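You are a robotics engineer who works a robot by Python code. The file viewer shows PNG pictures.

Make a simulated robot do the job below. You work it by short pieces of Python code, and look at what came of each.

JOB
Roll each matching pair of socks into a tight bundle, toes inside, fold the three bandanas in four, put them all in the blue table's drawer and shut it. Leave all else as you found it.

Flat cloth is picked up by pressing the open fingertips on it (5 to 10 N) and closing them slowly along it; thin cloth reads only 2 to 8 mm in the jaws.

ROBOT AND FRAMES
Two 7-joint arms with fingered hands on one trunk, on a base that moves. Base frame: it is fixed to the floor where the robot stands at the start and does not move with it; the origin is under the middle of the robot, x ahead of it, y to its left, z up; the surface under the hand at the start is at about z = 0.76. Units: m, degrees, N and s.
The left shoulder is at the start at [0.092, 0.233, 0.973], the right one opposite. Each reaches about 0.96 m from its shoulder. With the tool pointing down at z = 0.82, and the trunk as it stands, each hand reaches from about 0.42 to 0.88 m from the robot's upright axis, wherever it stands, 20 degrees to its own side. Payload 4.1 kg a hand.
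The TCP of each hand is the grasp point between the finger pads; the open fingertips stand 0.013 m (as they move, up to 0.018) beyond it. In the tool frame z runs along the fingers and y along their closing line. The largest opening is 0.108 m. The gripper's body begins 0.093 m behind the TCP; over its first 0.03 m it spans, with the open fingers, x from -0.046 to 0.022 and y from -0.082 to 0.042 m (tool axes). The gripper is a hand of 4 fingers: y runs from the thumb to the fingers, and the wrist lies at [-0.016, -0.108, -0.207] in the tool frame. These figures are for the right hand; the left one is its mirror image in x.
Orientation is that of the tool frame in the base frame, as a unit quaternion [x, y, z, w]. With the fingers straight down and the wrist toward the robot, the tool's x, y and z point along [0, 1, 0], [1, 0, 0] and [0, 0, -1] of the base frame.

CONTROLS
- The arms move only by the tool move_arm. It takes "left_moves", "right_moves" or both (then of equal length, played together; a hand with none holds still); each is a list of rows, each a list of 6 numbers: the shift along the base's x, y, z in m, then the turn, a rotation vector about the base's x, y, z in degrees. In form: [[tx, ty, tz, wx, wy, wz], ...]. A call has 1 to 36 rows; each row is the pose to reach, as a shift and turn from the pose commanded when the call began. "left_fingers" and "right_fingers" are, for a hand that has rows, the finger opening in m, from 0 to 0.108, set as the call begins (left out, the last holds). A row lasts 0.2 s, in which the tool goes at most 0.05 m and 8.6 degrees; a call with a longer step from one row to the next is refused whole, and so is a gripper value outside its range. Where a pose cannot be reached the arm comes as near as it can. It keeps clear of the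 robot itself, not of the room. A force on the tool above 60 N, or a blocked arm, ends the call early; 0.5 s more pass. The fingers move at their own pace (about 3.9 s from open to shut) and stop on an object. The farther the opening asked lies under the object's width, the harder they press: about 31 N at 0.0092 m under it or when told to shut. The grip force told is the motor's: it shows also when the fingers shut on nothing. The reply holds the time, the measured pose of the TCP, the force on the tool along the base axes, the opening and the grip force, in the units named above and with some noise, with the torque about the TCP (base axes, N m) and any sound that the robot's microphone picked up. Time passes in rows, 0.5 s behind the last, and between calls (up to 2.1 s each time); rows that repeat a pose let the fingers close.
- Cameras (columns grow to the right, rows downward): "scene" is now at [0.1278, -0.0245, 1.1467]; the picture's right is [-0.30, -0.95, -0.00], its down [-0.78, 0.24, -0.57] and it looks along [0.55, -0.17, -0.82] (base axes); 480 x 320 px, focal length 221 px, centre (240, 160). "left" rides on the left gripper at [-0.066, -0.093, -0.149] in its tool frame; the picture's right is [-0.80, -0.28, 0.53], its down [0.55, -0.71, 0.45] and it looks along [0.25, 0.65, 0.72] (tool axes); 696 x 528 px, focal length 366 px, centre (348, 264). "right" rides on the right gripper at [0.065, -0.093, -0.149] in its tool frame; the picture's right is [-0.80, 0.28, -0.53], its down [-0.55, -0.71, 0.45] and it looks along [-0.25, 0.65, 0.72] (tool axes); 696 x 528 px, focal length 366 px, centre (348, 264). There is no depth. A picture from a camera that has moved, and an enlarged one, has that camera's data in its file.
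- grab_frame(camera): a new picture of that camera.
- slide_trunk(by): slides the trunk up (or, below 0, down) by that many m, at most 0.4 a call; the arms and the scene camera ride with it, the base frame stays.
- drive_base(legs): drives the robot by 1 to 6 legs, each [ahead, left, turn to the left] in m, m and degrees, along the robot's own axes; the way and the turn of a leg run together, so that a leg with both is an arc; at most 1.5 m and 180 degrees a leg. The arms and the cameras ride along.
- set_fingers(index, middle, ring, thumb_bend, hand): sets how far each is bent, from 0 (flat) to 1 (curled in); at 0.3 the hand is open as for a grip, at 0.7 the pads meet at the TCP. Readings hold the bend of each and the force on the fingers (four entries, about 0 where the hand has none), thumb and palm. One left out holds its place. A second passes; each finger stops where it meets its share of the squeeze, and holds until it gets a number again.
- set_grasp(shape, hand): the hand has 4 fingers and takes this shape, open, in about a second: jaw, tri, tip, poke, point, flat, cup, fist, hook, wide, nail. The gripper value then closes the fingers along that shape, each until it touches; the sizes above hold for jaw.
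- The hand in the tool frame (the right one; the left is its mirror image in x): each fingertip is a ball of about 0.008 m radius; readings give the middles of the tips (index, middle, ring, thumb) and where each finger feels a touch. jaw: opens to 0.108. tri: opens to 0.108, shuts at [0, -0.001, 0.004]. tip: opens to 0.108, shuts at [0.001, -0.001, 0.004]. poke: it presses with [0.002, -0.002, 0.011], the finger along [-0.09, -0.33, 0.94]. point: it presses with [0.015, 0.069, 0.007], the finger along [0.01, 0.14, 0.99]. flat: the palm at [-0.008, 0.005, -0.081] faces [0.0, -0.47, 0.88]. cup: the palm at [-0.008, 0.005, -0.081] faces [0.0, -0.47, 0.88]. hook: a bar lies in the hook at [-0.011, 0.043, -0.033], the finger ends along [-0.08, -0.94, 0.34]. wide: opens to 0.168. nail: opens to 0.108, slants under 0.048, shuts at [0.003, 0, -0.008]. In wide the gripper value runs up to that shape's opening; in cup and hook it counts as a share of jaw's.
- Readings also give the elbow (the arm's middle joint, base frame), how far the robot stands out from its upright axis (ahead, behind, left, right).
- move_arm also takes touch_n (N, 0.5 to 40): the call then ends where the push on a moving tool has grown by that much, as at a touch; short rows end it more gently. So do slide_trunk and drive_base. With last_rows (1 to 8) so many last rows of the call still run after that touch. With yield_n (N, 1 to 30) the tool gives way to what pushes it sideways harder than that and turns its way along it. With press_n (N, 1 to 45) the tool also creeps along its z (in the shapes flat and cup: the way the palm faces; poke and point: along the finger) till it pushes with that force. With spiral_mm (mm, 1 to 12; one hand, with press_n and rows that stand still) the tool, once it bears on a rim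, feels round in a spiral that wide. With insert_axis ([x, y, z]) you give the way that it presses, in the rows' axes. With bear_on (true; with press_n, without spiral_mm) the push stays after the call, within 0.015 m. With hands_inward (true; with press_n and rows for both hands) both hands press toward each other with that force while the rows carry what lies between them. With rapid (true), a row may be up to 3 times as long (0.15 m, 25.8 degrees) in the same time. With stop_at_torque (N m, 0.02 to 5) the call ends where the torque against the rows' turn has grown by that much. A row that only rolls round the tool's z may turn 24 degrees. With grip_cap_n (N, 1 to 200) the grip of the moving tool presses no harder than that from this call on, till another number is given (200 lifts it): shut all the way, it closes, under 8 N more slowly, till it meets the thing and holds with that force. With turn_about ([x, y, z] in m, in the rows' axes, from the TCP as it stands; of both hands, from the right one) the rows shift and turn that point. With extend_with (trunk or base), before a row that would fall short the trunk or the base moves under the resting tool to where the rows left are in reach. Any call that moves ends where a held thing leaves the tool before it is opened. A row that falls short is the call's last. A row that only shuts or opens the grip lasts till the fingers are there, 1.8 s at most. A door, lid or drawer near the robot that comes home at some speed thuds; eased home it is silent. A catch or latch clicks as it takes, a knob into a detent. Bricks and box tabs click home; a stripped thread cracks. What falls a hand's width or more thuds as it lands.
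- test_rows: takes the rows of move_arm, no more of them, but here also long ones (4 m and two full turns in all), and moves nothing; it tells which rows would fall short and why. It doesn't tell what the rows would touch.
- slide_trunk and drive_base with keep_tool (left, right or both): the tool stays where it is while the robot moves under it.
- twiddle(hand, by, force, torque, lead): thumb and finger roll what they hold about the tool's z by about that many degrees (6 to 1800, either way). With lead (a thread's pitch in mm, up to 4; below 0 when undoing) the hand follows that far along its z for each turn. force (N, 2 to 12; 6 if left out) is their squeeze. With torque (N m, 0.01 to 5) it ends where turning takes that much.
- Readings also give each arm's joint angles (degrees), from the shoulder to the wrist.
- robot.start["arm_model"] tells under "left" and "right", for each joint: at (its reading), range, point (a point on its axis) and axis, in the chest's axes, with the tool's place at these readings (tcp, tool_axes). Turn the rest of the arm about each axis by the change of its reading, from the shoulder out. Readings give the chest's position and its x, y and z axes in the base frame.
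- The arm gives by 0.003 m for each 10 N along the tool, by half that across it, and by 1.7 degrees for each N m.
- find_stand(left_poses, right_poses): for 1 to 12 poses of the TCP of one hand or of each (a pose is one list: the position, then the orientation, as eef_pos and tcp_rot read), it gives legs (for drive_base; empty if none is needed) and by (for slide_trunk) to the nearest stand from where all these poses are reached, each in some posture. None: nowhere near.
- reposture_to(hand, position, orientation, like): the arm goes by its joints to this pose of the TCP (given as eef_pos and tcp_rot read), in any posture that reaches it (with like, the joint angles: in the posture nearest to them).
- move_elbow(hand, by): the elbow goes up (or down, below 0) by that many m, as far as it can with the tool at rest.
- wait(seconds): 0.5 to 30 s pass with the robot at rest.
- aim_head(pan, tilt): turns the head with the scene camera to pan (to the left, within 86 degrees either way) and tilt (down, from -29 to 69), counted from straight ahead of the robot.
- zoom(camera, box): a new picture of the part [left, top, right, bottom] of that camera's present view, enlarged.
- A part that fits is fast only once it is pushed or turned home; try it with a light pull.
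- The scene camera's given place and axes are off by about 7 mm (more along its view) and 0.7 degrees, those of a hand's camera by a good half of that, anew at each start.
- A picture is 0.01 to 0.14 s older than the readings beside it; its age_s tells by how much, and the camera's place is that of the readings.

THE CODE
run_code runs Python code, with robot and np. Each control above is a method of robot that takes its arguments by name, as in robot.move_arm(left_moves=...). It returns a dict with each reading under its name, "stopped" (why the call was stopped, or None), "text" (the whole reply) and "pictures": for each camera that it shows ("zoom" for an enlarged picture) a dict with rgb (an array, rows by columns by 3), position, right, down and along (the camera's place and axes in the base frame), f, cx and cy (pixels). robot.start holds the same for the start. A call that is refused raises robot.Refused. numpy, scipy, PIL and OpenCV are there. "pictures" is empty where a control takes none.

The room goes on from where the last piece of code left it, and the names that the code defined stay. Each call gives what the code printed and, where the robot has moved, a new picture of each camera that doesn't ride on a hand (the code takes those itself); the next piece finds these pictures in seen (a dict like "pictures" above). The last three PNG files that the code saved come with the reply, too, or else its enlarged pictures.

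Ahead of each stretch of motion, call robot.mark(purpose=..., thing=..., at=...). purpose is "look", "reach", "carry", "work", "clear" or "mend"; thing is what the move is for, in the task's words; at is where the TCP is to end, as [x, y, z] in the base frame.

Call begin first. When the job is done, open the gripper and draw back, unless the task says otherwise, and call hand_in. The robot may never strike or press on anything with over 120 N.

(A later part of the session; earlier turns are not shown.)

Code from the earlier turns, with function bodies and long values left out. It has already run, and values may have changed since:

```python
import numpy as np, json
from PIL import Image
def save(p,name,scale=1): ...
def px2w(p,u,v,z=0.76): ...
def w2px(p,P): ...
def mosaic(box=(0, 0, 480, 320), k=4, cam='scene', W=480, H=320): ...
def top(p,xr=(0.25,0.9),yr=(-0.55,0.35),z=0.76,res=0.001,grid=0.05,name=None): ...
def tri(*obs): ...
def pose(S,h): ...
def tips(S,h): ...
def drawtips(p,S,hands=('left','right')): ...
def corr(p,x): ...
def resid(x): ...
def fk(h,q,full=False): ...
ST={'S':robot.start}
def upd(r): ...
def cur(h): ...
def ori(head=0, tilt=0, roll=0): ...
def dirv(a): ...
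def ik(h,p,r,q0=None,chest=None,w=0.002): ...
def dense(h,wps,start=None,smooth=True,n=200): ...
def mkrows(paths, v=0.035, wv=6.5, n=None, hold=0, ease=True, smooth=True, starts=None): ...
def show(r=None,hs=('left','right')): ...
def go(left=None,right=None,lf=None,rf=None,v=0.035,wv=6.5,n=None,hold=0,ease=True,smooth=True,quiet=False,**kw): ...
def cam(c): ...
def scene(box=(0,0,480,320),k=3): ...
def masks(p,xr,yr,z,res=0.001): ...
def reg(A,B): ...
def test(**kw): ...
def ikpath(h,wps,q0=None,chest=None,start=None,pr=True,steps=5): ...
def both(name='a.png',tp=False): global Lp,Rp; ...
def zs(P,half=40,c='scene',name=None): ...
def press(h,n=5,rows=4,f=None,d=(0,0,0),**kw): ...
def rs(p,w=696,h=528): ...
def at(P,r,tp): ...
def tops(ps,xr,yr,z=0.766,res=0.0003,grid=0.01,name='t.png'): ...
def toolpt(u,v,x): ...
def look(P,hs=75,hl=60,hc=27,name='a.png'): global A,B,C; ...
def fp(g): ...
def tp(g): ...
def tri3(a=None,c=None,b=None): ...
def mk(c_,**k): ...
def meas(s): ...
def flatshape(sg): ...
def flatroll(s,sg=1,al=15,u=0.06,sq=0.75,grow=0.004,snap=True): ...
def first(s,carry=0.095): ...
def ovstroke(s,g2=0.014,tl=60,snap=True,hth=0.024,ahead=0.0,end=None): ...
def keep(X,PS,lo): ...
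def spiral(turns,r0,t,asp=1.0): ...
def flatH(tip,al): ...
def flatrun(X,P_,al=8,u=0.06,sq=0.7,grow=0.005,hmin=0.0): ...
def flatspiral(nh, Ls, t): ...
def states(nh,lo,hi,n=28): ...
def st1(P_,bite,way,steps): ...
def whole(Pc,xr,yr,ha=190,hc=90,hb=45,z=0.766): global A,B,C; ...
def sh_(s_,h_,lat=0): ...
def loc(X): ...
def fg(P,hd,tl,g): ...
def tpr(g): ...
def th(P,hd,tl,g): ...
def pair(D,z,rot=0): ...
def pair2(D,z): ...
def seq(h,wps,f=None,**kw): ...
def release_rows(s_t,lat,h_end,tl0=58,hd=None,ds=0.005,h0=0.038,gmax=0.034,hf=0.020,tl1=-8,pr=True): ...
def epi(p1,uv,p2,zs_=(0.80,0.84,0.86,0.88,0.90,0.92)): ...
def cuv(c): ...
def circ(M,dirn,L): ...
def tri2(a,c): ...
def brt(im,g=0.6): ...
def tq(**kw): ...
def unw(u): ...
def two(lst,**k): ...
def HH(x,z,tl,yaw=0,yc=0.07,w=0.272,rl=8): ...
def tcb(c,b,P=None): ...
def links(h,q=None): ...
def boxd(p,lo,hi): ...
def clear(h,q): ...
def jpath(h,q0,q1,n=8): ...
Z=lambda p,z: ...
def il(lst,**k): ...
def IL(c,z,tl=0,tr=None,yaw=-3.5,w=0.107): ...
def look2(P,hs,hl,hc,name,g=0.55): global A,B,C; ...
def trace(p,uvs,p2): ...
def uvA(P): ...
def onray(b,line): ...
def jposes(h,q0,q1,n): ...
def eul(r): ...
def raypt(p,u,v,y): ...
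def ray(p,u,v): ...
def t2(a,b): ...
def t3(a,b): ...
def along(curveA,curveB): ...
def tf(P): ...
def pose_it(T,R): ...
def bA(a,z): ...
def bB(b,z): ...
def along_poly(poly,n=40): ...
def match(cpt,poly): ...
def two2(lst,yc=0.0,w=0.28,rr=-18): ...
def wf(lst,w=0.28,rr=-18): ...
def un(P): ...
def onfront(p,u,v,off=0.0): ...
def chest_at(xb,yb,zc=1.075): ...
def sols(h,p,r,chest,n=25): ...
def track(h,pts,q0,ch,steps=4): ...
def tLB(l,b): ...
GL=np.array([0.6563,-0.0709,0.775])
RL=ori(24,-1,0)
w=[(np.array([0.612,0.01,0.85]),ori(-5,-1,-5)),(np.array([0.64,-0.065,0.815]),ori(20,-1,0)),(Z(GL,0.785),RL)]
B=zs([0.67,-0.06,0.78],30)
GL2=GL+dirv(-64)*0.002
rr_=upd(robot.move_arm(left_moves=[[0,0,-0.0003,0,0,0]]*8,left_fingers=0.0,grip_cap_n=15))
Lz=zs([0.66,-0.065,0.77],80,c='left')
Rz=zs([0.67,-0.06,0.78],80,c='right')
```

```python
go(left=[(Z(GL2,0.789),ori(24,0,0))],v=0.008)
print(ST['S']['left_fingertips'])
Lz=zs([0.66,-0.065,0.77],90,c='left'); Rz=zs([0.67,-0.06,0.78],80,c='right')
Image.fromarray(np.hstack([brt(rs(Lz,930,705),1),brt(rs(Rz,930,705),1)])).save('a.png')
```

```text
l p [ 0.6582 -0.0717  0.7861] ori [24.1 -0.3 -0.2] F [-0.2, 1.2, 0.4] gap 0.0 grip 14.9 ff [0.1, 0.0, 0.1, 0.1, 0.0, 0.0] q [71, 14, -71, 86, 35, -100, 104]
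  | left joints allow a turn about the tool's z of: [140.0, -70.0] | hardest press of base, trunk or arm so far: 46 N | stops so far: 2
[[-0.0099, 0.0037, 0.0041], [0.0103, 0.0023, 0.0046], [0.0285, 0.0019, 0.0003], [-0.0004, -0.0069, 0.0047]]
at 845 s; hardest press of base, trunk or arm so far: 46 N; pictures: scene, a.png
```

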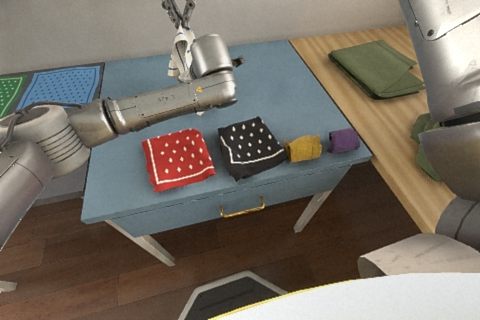

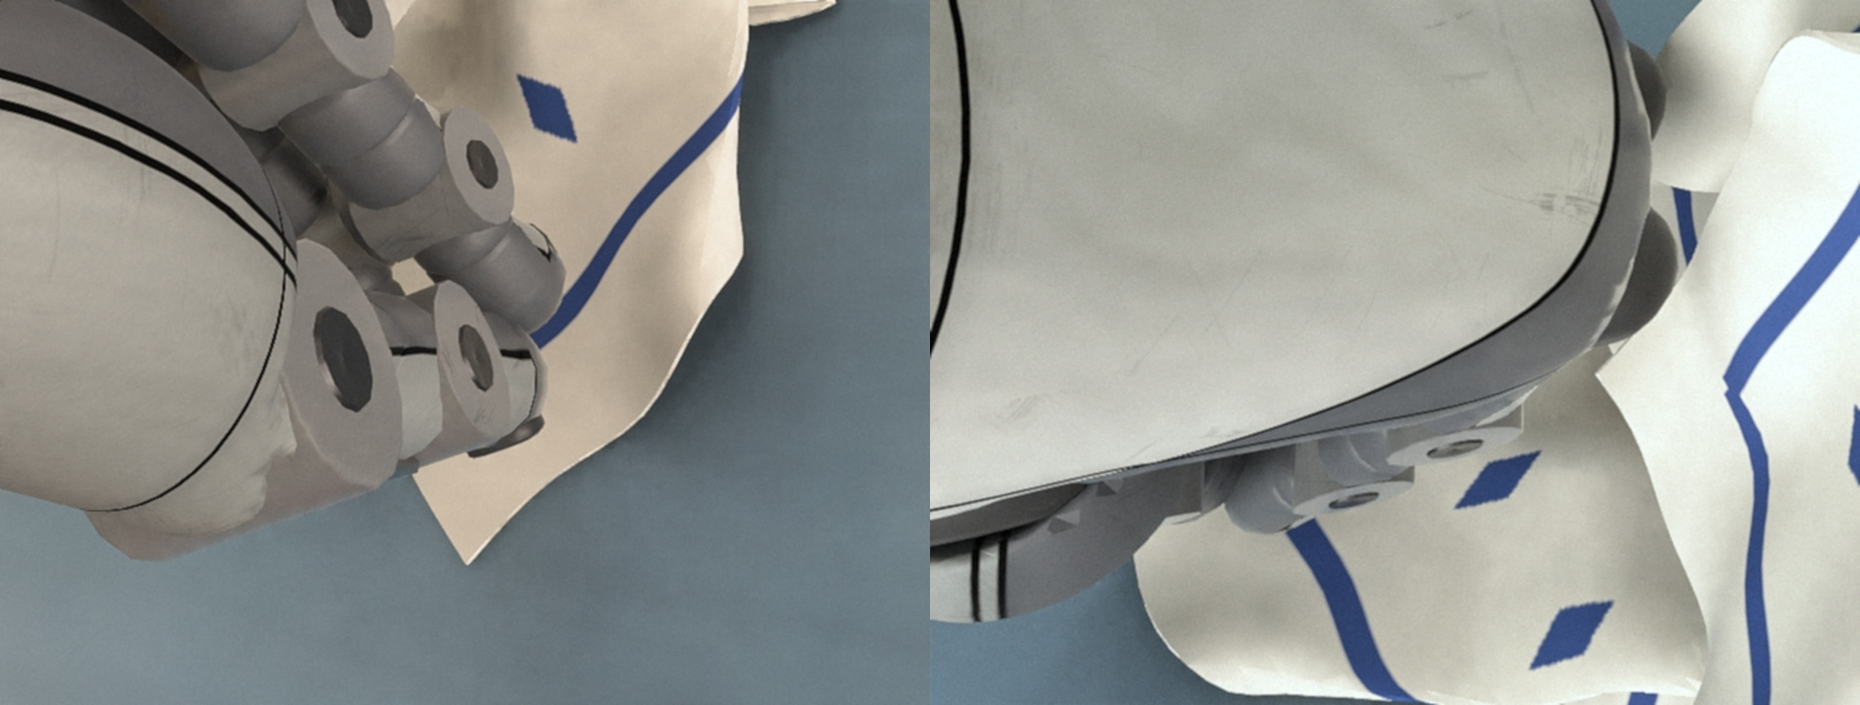

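```python
def pL(l,z): return px2w(Lz,l[0]*696/930,l[1]*528/705,z)
print('tip',pL((467,564),0.7615),'side',pL((413,475),0.7615),'e',pL((545,487),0.762),pL((545,487),0.766))
def tLR(l,a): return tri((Lz,l[0]*696/930,l[1]*528/705),(Rz,(a[0]-930)*696/930,a[1]*528/705))
for nm,l,a in [('knee',(645,415),(1135,553)),('k2',(742,262),(1232,692)),('d',(547,108),(1497,479))]: print(nm,tLR(l,a))
```

```text
tip [ 0.6338 -0.0621  0.7615] side [ 0.6461 -0.0523  0.7615] e [ 0.6432 -0.0739  0.762 ] [ 0.6422 -0.076   0.766 ]
knee (array([ 0.6502, -0.0873,  0.7625]), [0.0017, 0.0017])
k2 (array([ 0.6668, -0.1064,  0.7719]), [0.0001, 0.0001])
d (array([ 0.6965, -0.0764,  0.7687]), [0.0007, 0.0007])
at 845 s; hardest press of base, trunk or arm so far: 46 N; pictures: none, as the robot has not moved
```

```python
GL=np.array([0.6566,-0.0777,0.774]); RL=ori(32,-5,0)
print(tq(left=[(Z(GL,0.788),RL),(GL,RL)])[:60])
robot.mark(purpose='mend',thing='white bandana (its corner)',at=list(map(float,GL)))
go(left=[(Z(GL,0.788),RL)],lf=0.032,n=4,hold=1,quiet=True)
go(left=[(GL,RL)],v=0.006)
_=press('left',9,rows=3)
print(tips(ST['S'],'left'))
Lz=zs([0.655,-0.075,0.77],90,c='left'); save(Lz,'a.png',1)
```

```text
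every row is in reach
left fingertips at the last pose, as n
l p [ 0.6569 -0.0777  0.775 ] ori [31.8 -5.1 -0.3] F [-1.0, 1.4, 5.2] gap 0.0329 grip 0.0 ff [0.0, 0.0, 0.1, 0.0, 3.3, 0.0] q [77, 12, -81, 83, 39, -101, 117]
  | left joints allow a turn about the tool's z of: [100.0, -60.0] | hardest press of base, trunk or arm so far: 46 N | stops so far: 2
l p [ 0.6566 -0.0779  0.7748] ori [31.6 -4.9 -0.3] F [-1.8, 0.8, 8.2] gap 0.033 grip 0.2 ff [0.0, 0.0, 0.0, 0.0, 6.4, 0.1] q [77, 12, -81, 83, 39, -101, 117]
  | left joints allow a turn about the tool's z of: [100.0, -60.0] | hardest press of base, trunk or arm so far: 46 N | stops so far: 2
[[ 0.6812 -0.0718  0.7727]
 [ 0.6721 -0.0571  0.7721]
 [ 0.6622 -0.0412  0.7763]
 [ 0.6356 -0.0888  0.7701]]
at 851 s; hardest press of base, trunk or arm so far: 46 N; pictures: scene, a.png
```

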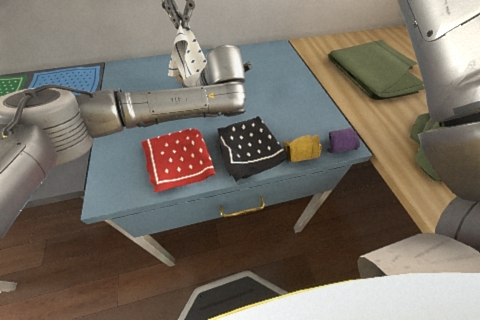

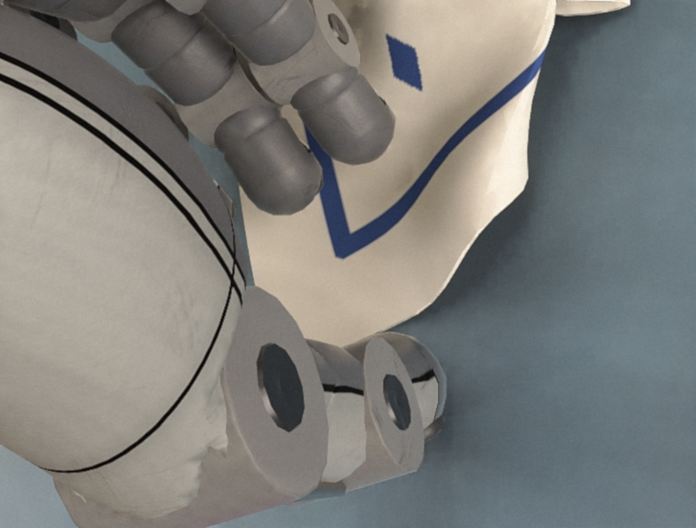

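```python
rr_=upd(robot.move_arm(left_moves=[[0,0,-0.0004,0,0,0]]*8,left_fingers=0.0,grip_cap_n=15)); show(rr_,('left',))
print(ST['S']['left_fingertips'])
Lz=zs([0.655,-0.075,0.77],80,c='left'); Rz=zs([0.66,-0.07,0.78],80,c='right')
Image.fromarray(np.hstack([brt(rs(Lz,930,705),1),brt(rs(Rz,930,705),1)])).save('a.png')
```

```text
l p [ 0.6567 -0.0775  0.7731] ori [31.8 -5.1 -0.3] F [-1.4, 0.6, 5.7] gap 0.0 grip 15.4 ff [0.0, 0.1, 0.1, 0.0, 0.0, 0.1] q [77, 12, -81, 83, 39, -101, 117]
  | left joints allow a turn about the tool's z of: [100.0, -60.0] | hardest press of base, trunk or arm so far: 46 N | stops so far: 2
[[-0.0098, 0.0032, 0.005], [0.0102, 0.0001, 0.0044], [0.028, -0.0003, 0.0002], [-0.0015, -0.004, 0.0025]]
at 854 s; hardest press of base, trunk or arm so far: 46 N; pictures: scene, a.png
```

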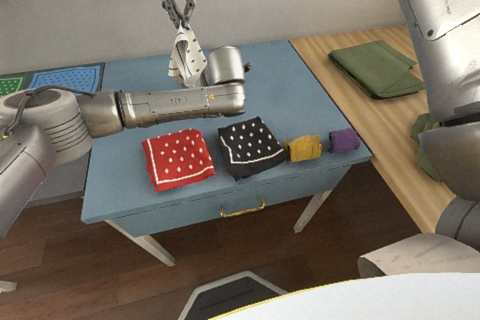

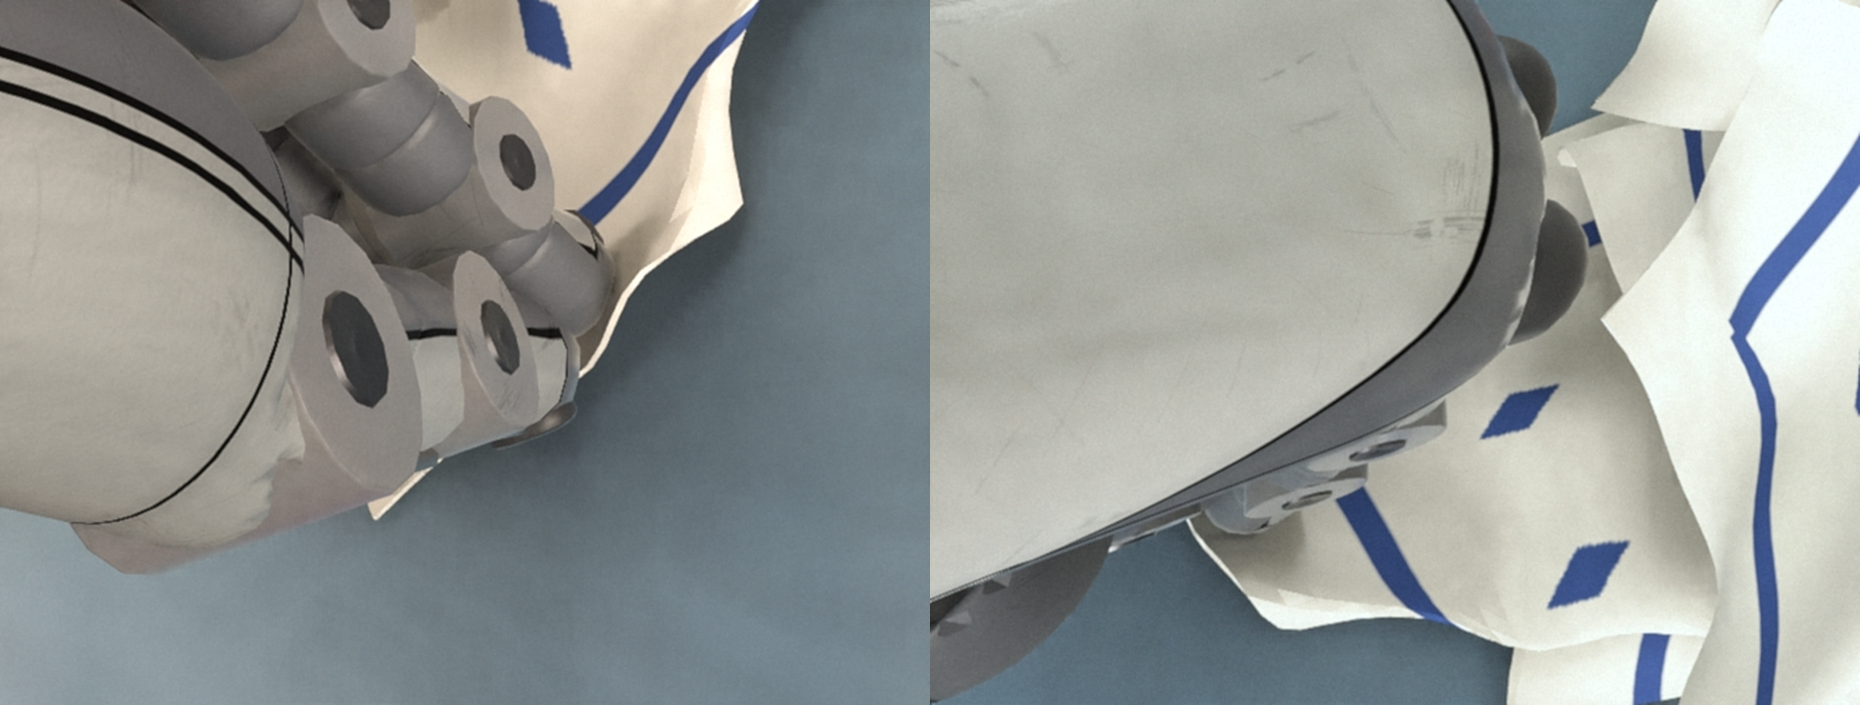

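```python
go(left=[(Z(GL,0.787),RL)],v=0.008,quiet=True)
print(ST['S']['left_fingertips'])
Lz=zs([0.655,-0.075,0.77],90,c='left'); save(Lz,'a.png',1)
```

```text
[[-0.0101, 0.0042, 0.0052], [0.01, 0.0014, 0.0035], [0.0278, 0.0019, -0.0004], [-0.0012, -0.0058, 0.0028]]
at 856 s; hardest press of base, trunk or arm so far: 46 N; pictures: scene, a.png
```

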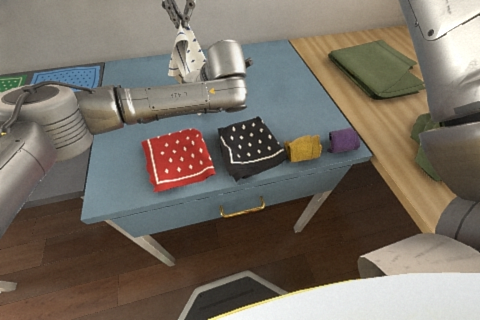

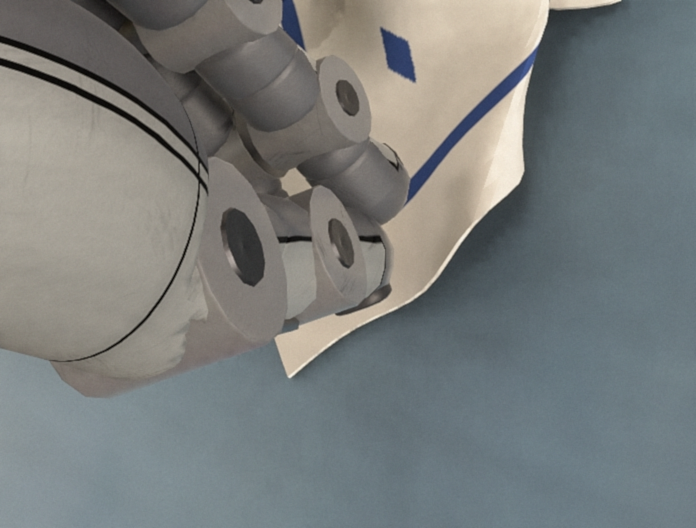

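```python
tp=px2w(Lz,290,377,0.7615); print(tp,px2w(Lz,276,338,0.7615),px2w(Lz,420,295,0.764),px2w(Lz,524,175,0.772),px2w(Lz,398,55,0.7687))
hdL=-58
GL=np.array([tp[0],tp[1],0.775])+dirv(hdL)*0.034+dirv(hdL+90)*0.023; RL=ori(hdL,-1,0); print(GL)
w=[(Z((GL+np.array(ST['S']['left_eef_pos']))/2,0.797),ori(-13,-3,0)),(Z(GL,0.79),RL)]
print(tq(left=w+[(GL,RL)])[:300])
```

```text
[ 0.6362 -0.0611  0.7615] [ 0.643  -0.0558  0.7615] [ 0.6519 -0.0871  0.764 ] [ 0.6705 -0.1081  0.772 ] [ 0.698  -0.0755  0.7687]
[ 0.6738 -0.0777  0.775 ]
every row is in reach
left fingertips at the last pose, as now bent (base frame): [[0.668, -0.087, 0.771], [0.683, -0.075, 0.772], [0.699, -0.066, 0.776], [0.669, -0.074, 0.772]]
at 858 s; hardest press of base, trunk or arm so far: 46 N; pictures: scene
```

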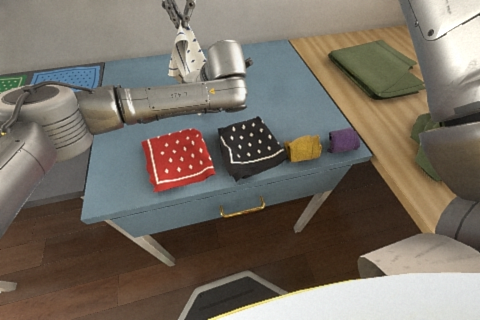

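```python
hdL=-10
GL=np.array([tp[0],tp[1],0.7748])+dirv(hdL)*0.037; RL=ori(hdL,-1,0); print(GL)
w=[(np.array([0.662,-0.072,0.792]),ori(10,-3,0)),(Z(GL,0.785),RL),(GL,RL)]
print(tq(left=w)[:60])
robot.mark(purpose='mend',thing='white bandana (its corner)',at=list(map(float,GL)))
go(left=w,lf=0.03,v=0.007,wv=6,quiet=True)
_=press('left',8,rows=3)
print(tips(ST['S'],'left'))
Lz=zs([0.667,-0.068,0.77],90,c='left'); save(Lz,'a.png',1)
```

```text
[ 0.6727 -0.0675  0.7748]
every row is in reach
left fingertips at the last pose, as n
l p [ 0.6728 -0.0671  0.7733] ori [-9.9 -1.1 -0.2] F [0.2, 1.9, 6.9] gap 0.0302 grip 0.0 ff [0.0, 0.0, 0.1, 0.1, 0.1, 0.0] q [76, 26, -83, 92, 40, -70, 83]
  | left joints allow a turn about the tool's z of: [110.0, -90.0] | hardest press of base, trunk or arm so far: 46 N | stops so far: 2
[[ 0.6929 -0.0792  0.769 ]
 [ 0.6963 -0.0626  0.7705]
 [ 0.6998 -0.0438  0.7737]
 [ 0.6513 -0.0618  0.7698]]
at 862 s; hardest press of base, trunk or arm so far: 46 N; pictures: scene, a.png
```

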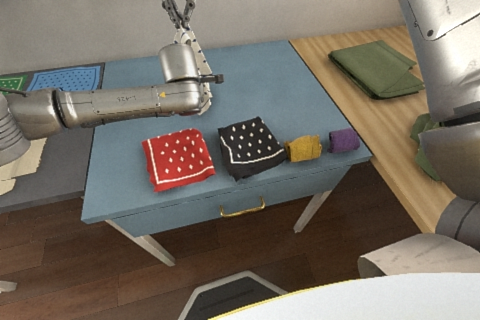

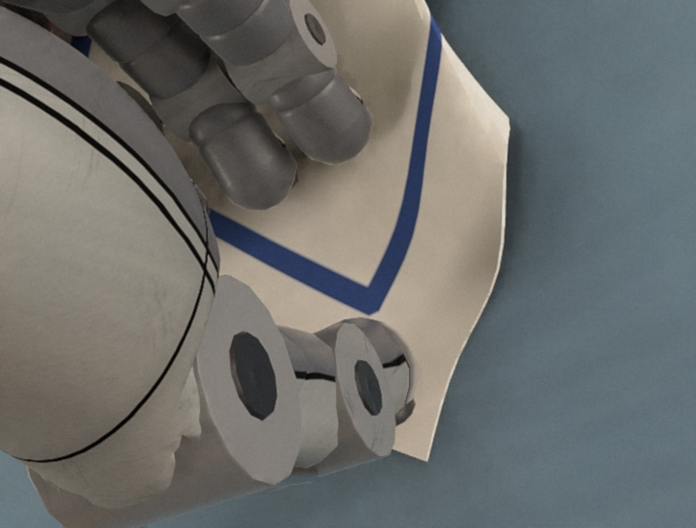

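```python
rr_=upd(robot.move_arm(left_moves=[[0,0,-0.0005,0,0,0]]*8,left_fingers=0.0,grip_cap_n=15)); show(rr_,('left',))
print(ST['S']['left_fingertips'])
Lz=zs([0.667,-0.068,0.77],90,c='left'); Rz=zs([0.67,-0.07,0.78],80,c='right')
Image.fromarray(np.hstack([brt(rs(Lz,930,705),1),brt(rs(Rz,930,705),1)])).save('a.png')
```

```text
l p [ 0.6724 -0.0673  0.7732] ori [-9.9 -1.1 -0.2] F [-0.9, 1.2, 7.7] gap 0.0 grip 15.3 ff [0.0, 0.0, 0.0, 0.1, 0.0, 0.0] q [76, 26, -83, 92, 39, -70, 83]
  | left joints allow a turn about the tool's z of: [110.0, -90.0] | hardest press of base, trunk or arm so far: 46 N | stops so far: 2
[[-0.0113, 0.0, 0.0038], [0.0114, -0.0006, 0.003], [0.0278, -0.0002, 0.0014], [-0.002, -0.0055, 0.0024]]
at 866 s; hardest press of base, trunk or arm so far: 46 N; pictures: scene, a.png
```

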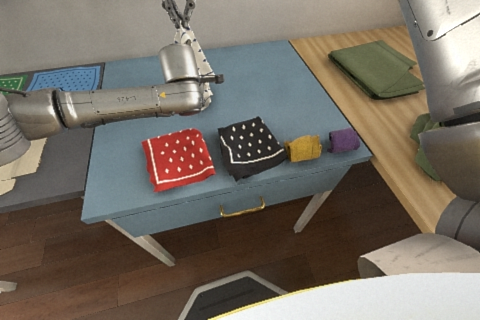

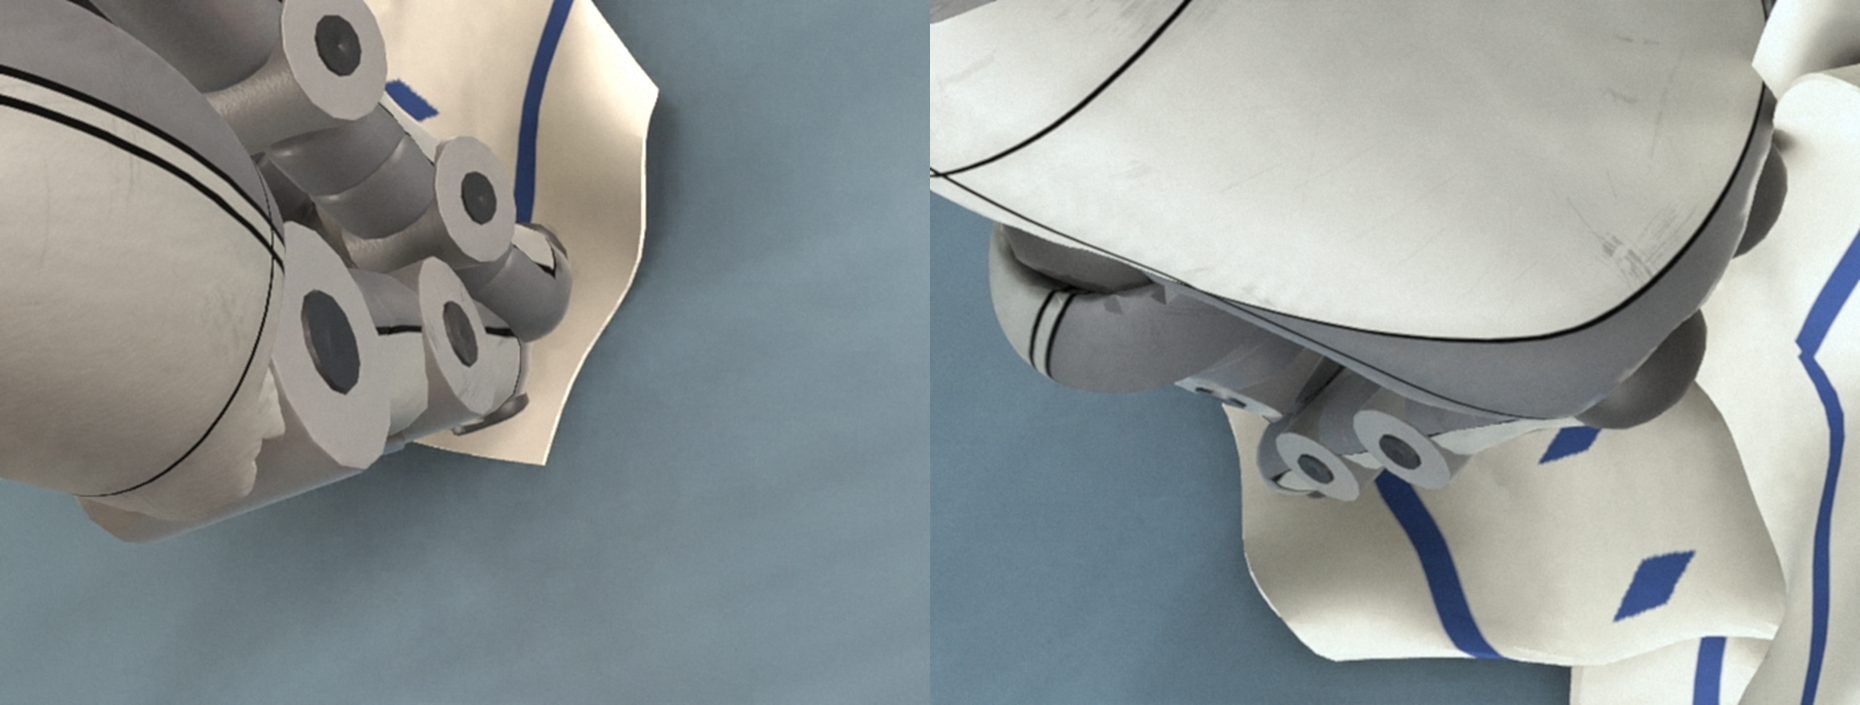

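```python
pl,rl_=cur('left'); print(pl)
tgt=np.array([0.64,0.05,pl[2]])
print(tq(left=[(tgt,ori(-25,-1,0))])[:60])
robot.mark(purpose='mend',thing='white bandana (draw its edge out)',at=list(map(float,tgt)))
go(left=[(tgt,ori(-25,-1,0))],v=0.012,press_n=5)
B=zs([0.70,-0.03,0.82],45,name='b.png'); both('a.png')
```

```text
[ 0.6724 -0.0673  0.7732]
every row is in reach
left fingertips at the last pose, as n
l p [0.6402 0.0498 0.7731] ori [-25.   -1.2  -0.3] F [0.8, -1.6, 5.9] gap 0.0 grip 15.0 ff [0.1, 0.1, 0.0, 0.0, 0.0, 0.0] q [70, 46, -82, 109, 40, -58, 68]
  | left joints allow a turn about the tool's z of: [40.0, -120.0] | hardest press of base, trunk or arm so far: 46 N | stops so far: 2
at 872 s; hardest press of base, trunk or arm so far: 46 N; pictures: scene, b.png, a.png
```

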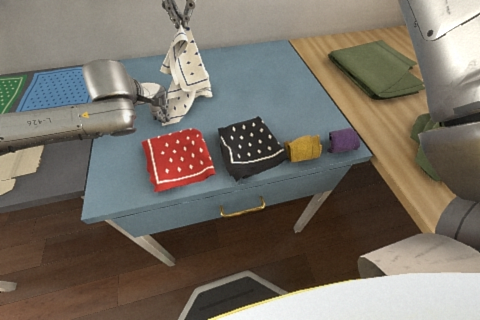

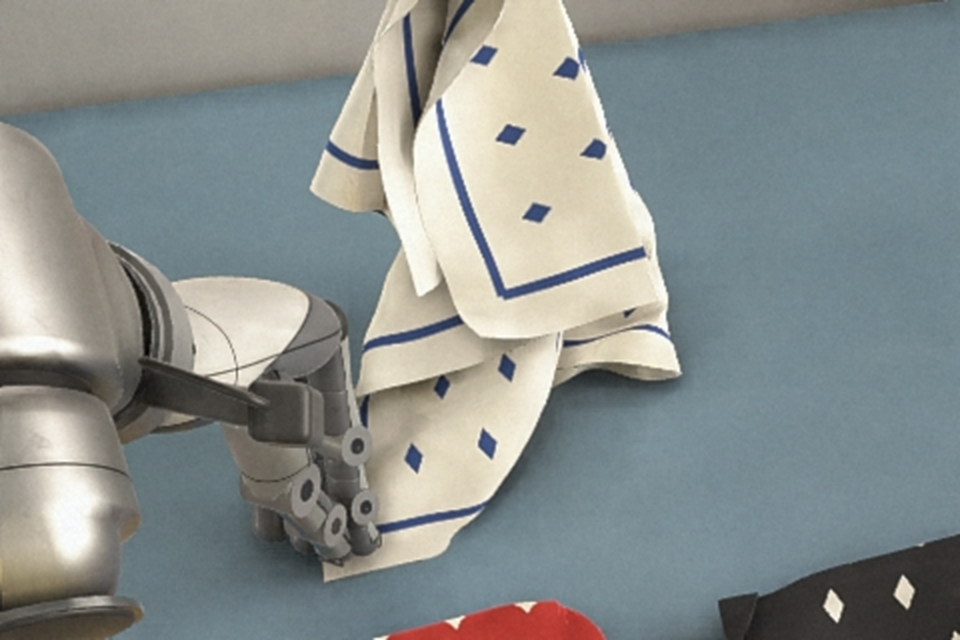

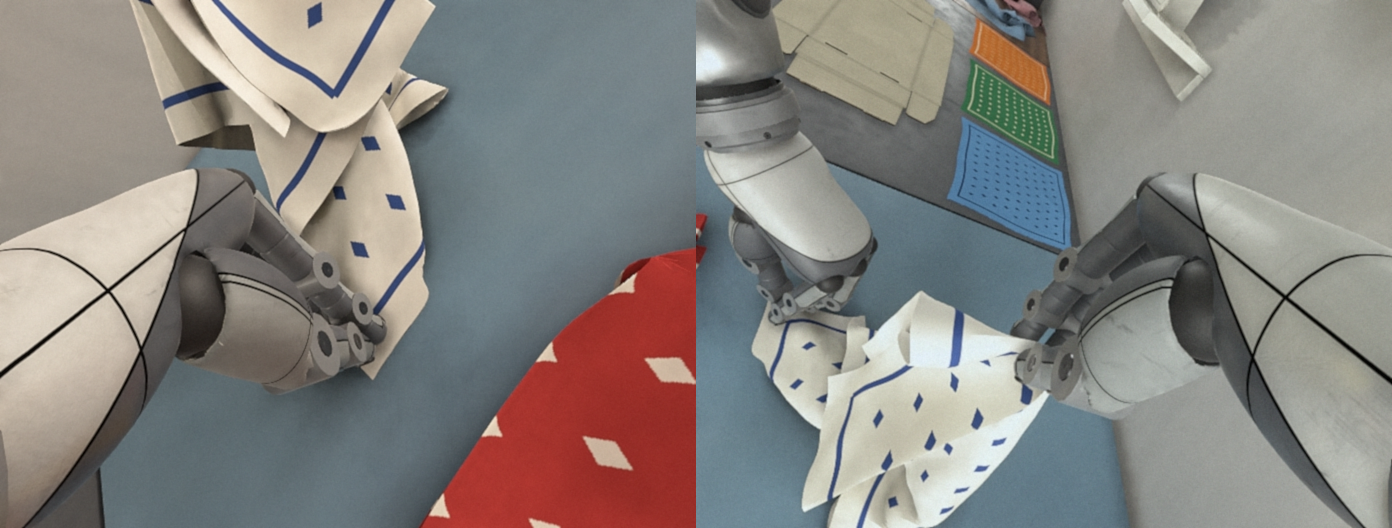

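```python
A=zs([0.71,-0.06,0.84],80,c='right'); C=zs([0.71,-0.06,0.85],110,c='left'); B=zs([0.71,-0.06,0.85],28)
Image.fromarray(np.hstack([brt(rs(A,620,470),1),brt(rs(C,620,470),1),brt(rs(B,705,470),1)])).save('a.png')
```

```text
at 874 s; hardest press of base, trunk or arm so far: 46 N; pictures: a.png
```

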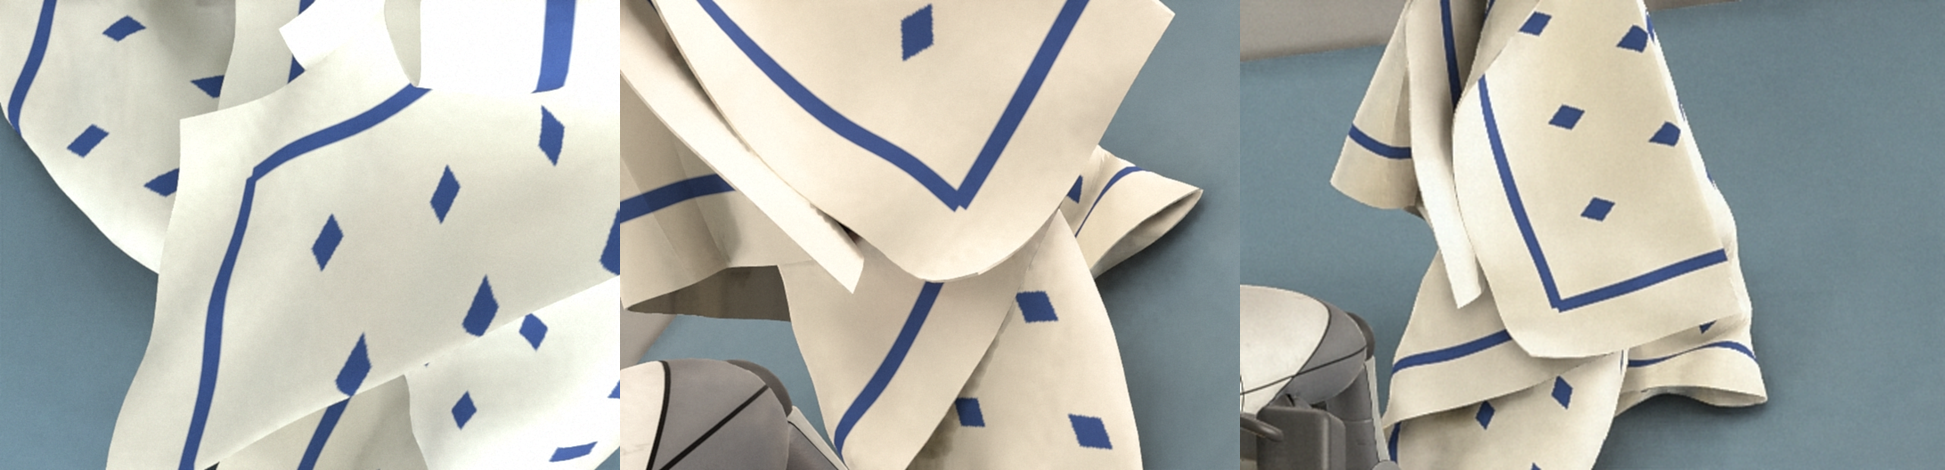

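```python
for nm,k in [('bc4',dict(a=(250,178),c=(961,208),b=(1558,308))),('d4',dict(a=(328,241),c=(917,31),b=(1597,209))),('knee4',dict(a=(181,119),c=(930,278),b=(1530,355))),('c1tip',dict(c=(853,291),b=(1458,305))),('c1tipA',dict(a=(280,30),b=(1458,305))),('c1k',dict(c=(863,262),b=(1478,292))),('c1kA',dict(a=(300,62),b=(1478,292))),('sideend',dict(c=(1174,14),b=(1738,312))),('layerL',dict(c=(840,440),b=(1393,368))),('layerR',dict(c=(935,285),b=(1506,335))),('foldR',dict(c=(1201,188),b=(1766,400))),('edge4',dict(a=(385,5),b=(1455,120))),('edge4c',dict(c=(760,160),b=(1465,230)))]:
    print(nm,tri3(**k))
```

```text
bc4 (array([ 0.697 , -0.0432,  0.8308]), [0.0019, 0.0006, 0.0014])
d4 (array([ 0.7105, -0.0648,  0.8591]), [0.0017, 0.0003, 0.0014])
knee4 (array([ 0.6811, -0.027 ,  0.8289]), [0.0051, 0.0076, 0.0027])
c1tip (array([ 0.6951, -0.0083,  0.8406]), [0.0009, 0.0009])
c1tipA (array([ 0.695 , -0.0091,  0.8406]), [0.0016, 0.0016])
c1k (array([ 0.701 , -0.0161,  0.8404]), [0.0009, 0.0009])
c1kA (array([ 0.7012, -0.0169,  0.8402]), [0.0014, 0.0014])
sideend (array([ 0.6807, -0.1053,  0.8286]), [0.0003, 0.0003])
layerL (array([0.6919, 0.0196, 0.8216]), [0.0011, 0.0011])
layerR (array([ 0.6886, -0.022 ,  0.8294]), [0.001, 0.001])
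foldR (array([ 0.7078, -0.116 ,  0.7656]), [0.0007, 0.0007])
edge4 (array([ 0.7058, -0.0255,  0.9015]), [0.0039, 0.0039])
edge4c (array([ 0.6979, -0.0153,  0.8699]), [0.0017, 0.0017])
at 874 s; hardest press of base, trunk or arm so far: 46 N; pictures: none, as the robot has not moved
```

```python
for Rr in (ori(80,-8,0),ori(80,-15,-15),ori(80,-15,15)):
    Rw=[(np.array([0.74,-0.06,1.0]),ori(70,-8,0)),(np.array([0.69,-0.07,1.12]),ori(76,-8,0)),(np.array([0.66,-0.07,1.24]),Rr)]
    print(tq(right=Rw).split('right fingertips')[0]); ikpath('right',Rw[-1:])
for hd,rl in ((0,-90),(-10,-90),(-10,-100)):
    Lw=[(np.array([0.635,0.065,0.81]),ori(-25,-1,-5)),(np.array([0.63,0.06,0.90]),ori(-15,0,-45)),(np.array([0.645,0.02,0.95]),ori(hd,0,rl)),(np.array([0.65,-0.09,0.95]),ori(hd,0,rl))]
    print(hd,rl,tq(left=Lw).split('left fingertips')[0]); o=ikpath('left',Lw); print(clear('left',o[-1][0]),clear('left',o[-2][0]))
```

```text
every row is in reach

r [ 0.66 -0.07  1.24] [80. -8.  0.] [ 139   35 -142   46 -159  -79  -65] err 0.000 0.0 elb [ 0.32 -0.24  1.39]
every row is in reach

r [ 0.66 -0.07  1.24] [ 80. -15. -15.] [ 148   42 -144   67 -156  -55  -79] err 0.000 0.0 elb [ 0.26 -0.28  1.43]
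every row is in reach

r [ 0.66 -0.07  1.24] [ 80. -15.  15.] [ 127   32 -133   26 -156  -95  -55] err 0.000 0.0 elb [ 0.37 -0.24  1.33]
0 -90 every row is in reach

l [0.635 0.065 0.81 ] [-25.  -1.  -5.] [ 71  50 -79 111  48 -55  65] err 0.000 0.0 elb [0.38 0.44 1.05]
l [0.63 0.06 0.9 ] [-15.   0. -45.] [ 64  59 -65 112  72 -33  71] err 0.000 0.0 elb [0.34 0.5  1.04]
l [0.645 0.02  0.95 ] [  0.   0. -90.] [ 35  38 -37 111  47 -19  96] err 0.000 0.0 elb [0.28 0.43 0.84]
l [ 0.65 -0.09  0.95] [  0.   0. -90.] [ 37  20 -37 104  33 -26  98] err 0.000 0.0 elb [0.31 0.32 0.8 ]
0.058153421029214974 0.1257753230583318
-10 -90 every row is in reach

l [0.635 0.065 0.81 ] [-25.  -1.  -5.] [ 71  50 -79 111  48 -55  65] err 0.000 0.0 elb [0.38 0.44 1.05]
l [0.63 0.06 0.9 ] [-15.   0. -45.] [ 64  59 -65 112  72 -33  71] err 0.000 0.0 elb [0.34 0.5  1.04]
l [0.645 0.02  0.95 ] [-10.   0. -90.] [ 46  48 -45 106 101 -13  56] err 0.000 0.0 elb [0.32 0.47 0.92]
l [ 0.65 -0.09  0.95] [-10.   0. -90.] [ 45  29 -43 101  63 -18  82] err 0.000 0.0 elb [0.34 0.37 0.86]
0.11657895824383362 0.1725841471835491
-10 -100 every row is in reach

l [0.635 0.065 0.81 ] [-25.  -1.  -5.] [ 71  50 -79 111  48 -55  65] err 0.000 0.0 elb [0.38 0.44 1.05]
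l [0.63 0.06 0.9 ] [-15.   0. -45.] [ 64  59 -65 112  72 -33  71] err 0.000 0.0 elb [0.34 0.5  1.04]
l [0.645 0.02  0.95 ] [ -10.    0. -100.] [ 38  39 -32 102 112 -19  44] err 0.000 0.0 elb [0.3  0.44 0.86]
l [ 0.65 -0.09  0.95] [ -10.    0. -100.] [ 55  37 -57  99 112   4  50] err 0.000 0.0 elb [0.37 0.4  0.93]
0.14092630703760167 0.1255453530087444
at 877 s; hardest press of base, trunk or arm so far: 46 N; pictures: scene
```

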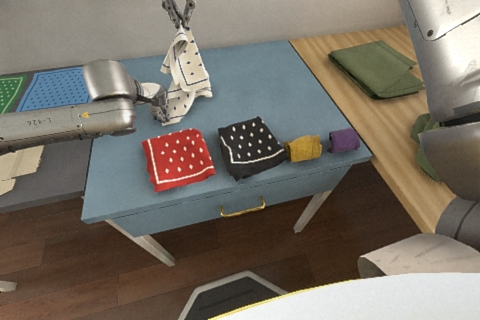

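```python
for M in ([0.65,0.02,1.25],[0.65,0.04,1.27]):
  for Rr in (ori(80,-10,-8),):
    Rw=[(np.array([0.74,-0.05,1.0]),ori(70,-8,0)),(np.array([0.69,-0.01,1.12]),ori(76,-8,0)),(np.array(M),Rr)]
    print(M,tq(right=Rw).split('right fingertips')[0]); ikpath('right',Rw[-1:])
for hd,rl in ((-5,-85),(-15,-85)):
    Lw=[(np.array([0.635,0.08,0.81]),ori(-25,-1,-5)),(np.array([0.63,0.13,0.90]),ori(-18,0,-42)),(np.array([0.64,0.13,0.97]),ori(hd,0,rl)),(np.array([0.64,0.01,0.97]),ori(hd,0,rl))]
    print(hd,rl,tq(left=Lw).split('left fingertips')[0]); o=ikpath('left',Lw); print(clear('left',o[-1][0]),clear('left',o[-2][0]))
```

```text
[0.65, 0.02, 1.25] every row is in reach

r [0.65 0.02 1.25] [ 80. -10.  -8.] [ 146   30 -142   55 -157  -63  -66] err 0.000 0.0 elb [ 0.29 -0.2   1.42]
[0.65, 0.04, 1.27] every row is in reach

r [0.65 0.04 1.27] [ 80. -10.  -8.] [ 145   27 -141   49 -157  -66  -62] err 0.000 0.0 elb [ 0.29 -0.18  1.41]
-5 -85 every row is in reach

l [0.635 0.08  0.81 ] [-25.  -1.  -5.] [ 71  52 -79 112  48 -54  64] err 0.000 0.0 elb [0.38 0.45 1.05]
l [0.63 0.13 0.9 ] [-18.   0. -42.] [ 65  67 -64 110  91 -33  51] err 0.000 0.0 elb [0.31 0.53 1.07]
l [0.64 0.13 0.97] [ -5.   0. -85.] [ 44  63 -42 110 117 -14  46] err 0.000 0.0 elb [0.27 0.54 0.98]
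l [0.64 0.01 0.97] [ -5.   0. -85.] [ 76  60 -81 111 132  13  42] err 0.000 0.0 elb [0.36 0.48 1.09]
0.21096392379794526 0.21101446453262485
-15 -85 every row is in reach

l [0.635 0.08  0.81 ] [-25.  -1.  -5.] [ 71  52 -79 112  48 -54  64] err 0.000 0.0 elb [0.38 0.45 1.05]
l [0.63 0.13 0.9 ] [-18.   0. -42.] [ 65  67 -64 110  91 -33  51] err 0.000 0.0 elb [0.31 0.53 1.07]
l [0.64 0.13 0.97] [-15.   0. -85.] [ 44  57 -33  99 131 -34  30] err 0.000 0.0 elb [0.29 0.52 0.96]
l [0.64 0.01 0.97] [-15.   0. -85.] [ 57  52 -52 103 122 -15  42] err 0.000 0.0 elb [0.34 0.48 0.99]
0.2111101695469706 0.21116053106174604
at 880 s; hardest press of base, trunk or arm so far: 46 N; pictures: scene
```

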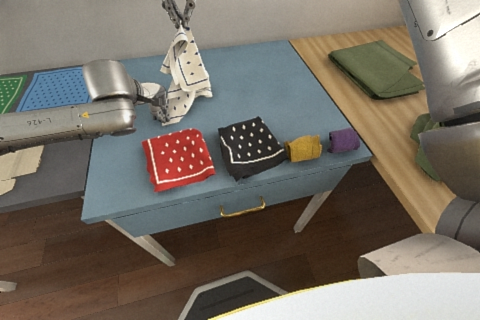

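```python
Rw=[(np.array([0.752,-0.058,0.99]),ori(68,-8,0)),(np.array([0.70,-0.02,1.12]),ori(72,-9,-4)),(np.array([0.65,0.03,1.26]),ori(74,-10,-8))]
Lw=[(np.array([0.635,0.075,0.81]),ori(-25,-1,-5)),(np.array([0.63,0.14,0.90]),ori(-20,0,-42)),(np.array([0.645,0.135,0.97]),ori(-15,0,-85))]
t=tq(left=Lw,right=Rw); print(t[:80])
if t.startswith('every'):
    robot.mark(purpose='mend',thing='white bandana (its lowest corner)',at=[0.645,0.135,0.97])
    go(left=Lw,right=Rw,lf=0.03,v=0.022,wv=6)
    print(ST['S']['left_elbow'])
    B=zs([0.65,0.02,1.03],60,name='b.png'); both('a.png')
```

```text
every row is in reach
left fingertips at the last pose, as now bent (base frame)
l p [0.6448 0.1349 0.9669] ori [-14.9  -0.  -84.8] F [-0.4, 1.9, 0.3] gap 0.0304 grip 0.0 ff [0.0, 0.0, 0.0, 0.0, 0.0, 0.0] q [46, 59, -36, 97, 138, -33, 24]
r p [0.6507 0.0307 1.2596] ori [ 73.9 -10.1  -7.9] F [-0.1, 2.7, -1.5] gap 0.0 grip 14.8 ff [0.0, 0.0, 0.0, 0.0, 0.1, 0.0] q [149, 28, -144, 57, -157, -59, -60]
  | left joints allow a turn about the tool's z of: [100.0, -130.0] | right joints allow a turn about the tool's z of: [20.0, -30.0] | hardest press of base, trunk or arm so far: 46 N | stops so far: 2
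[0.288, 0.524, 0.974]
at 888 s; hardest press of base, trunk or arm so far: 46 N; pictures: scene, b.png, a.png
```

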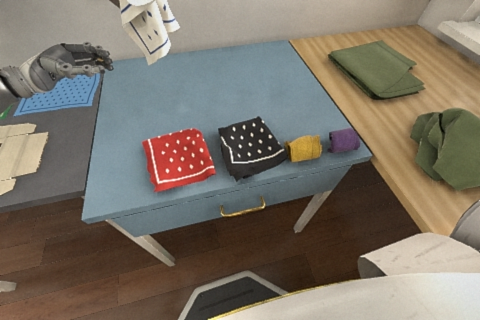

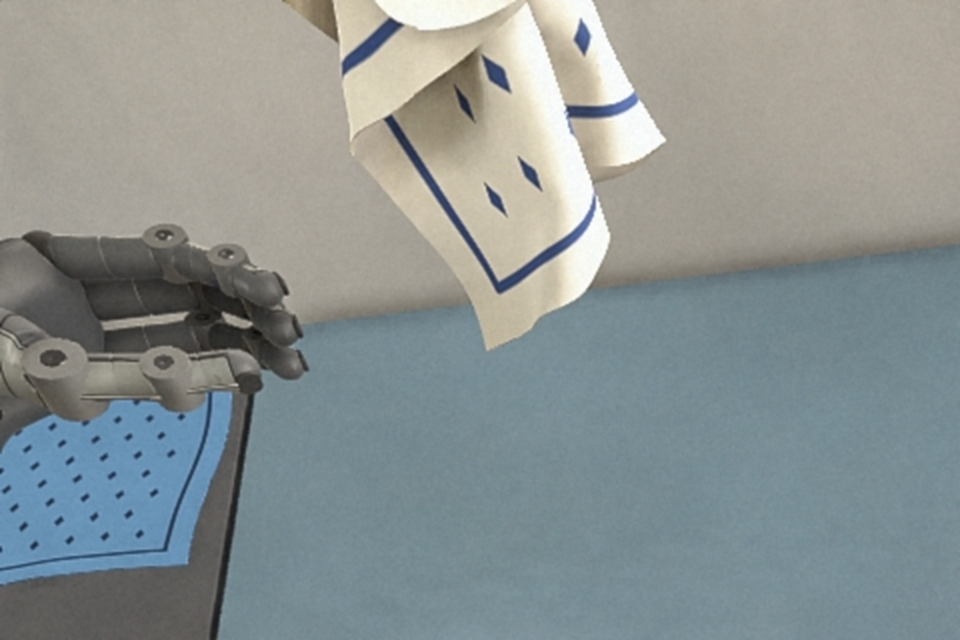

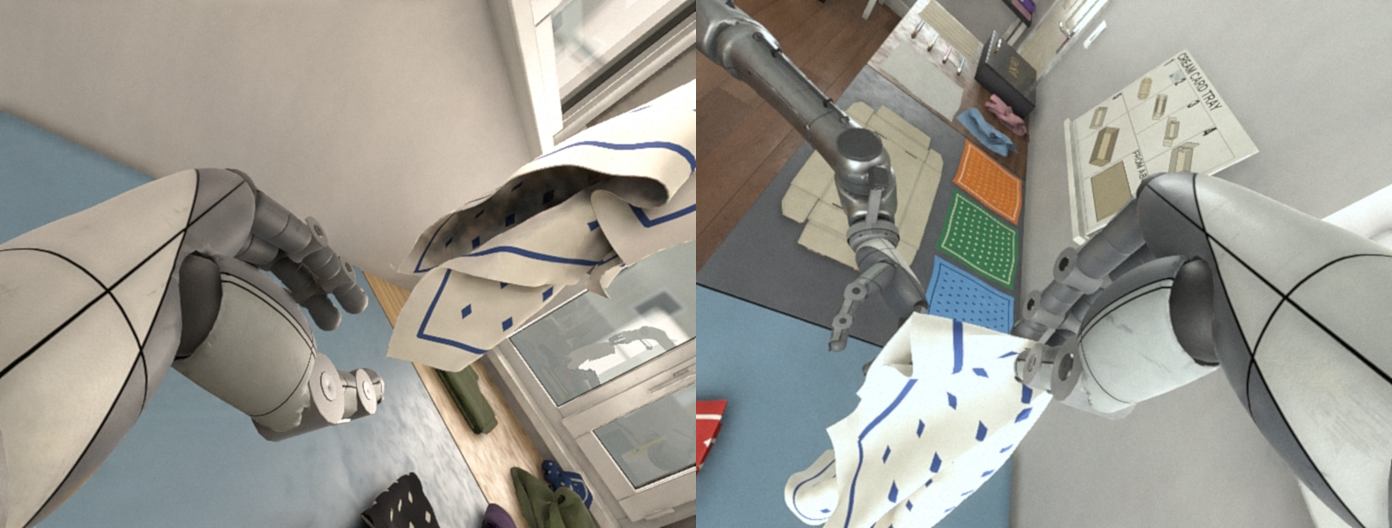

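```python
C=zs([0.64,0.02,0.99],80,c='left'); B=zs([0.64,0.02,0.99],30)
Image.fromarray(np.hstack([brt(rs(C,930,705),1),brt(rs(B,1057,705),1)])).save('a.png')
```

```text
at 888 s; hardest press of base, trunk or arm so far: 46 N; pictures: a.png
```

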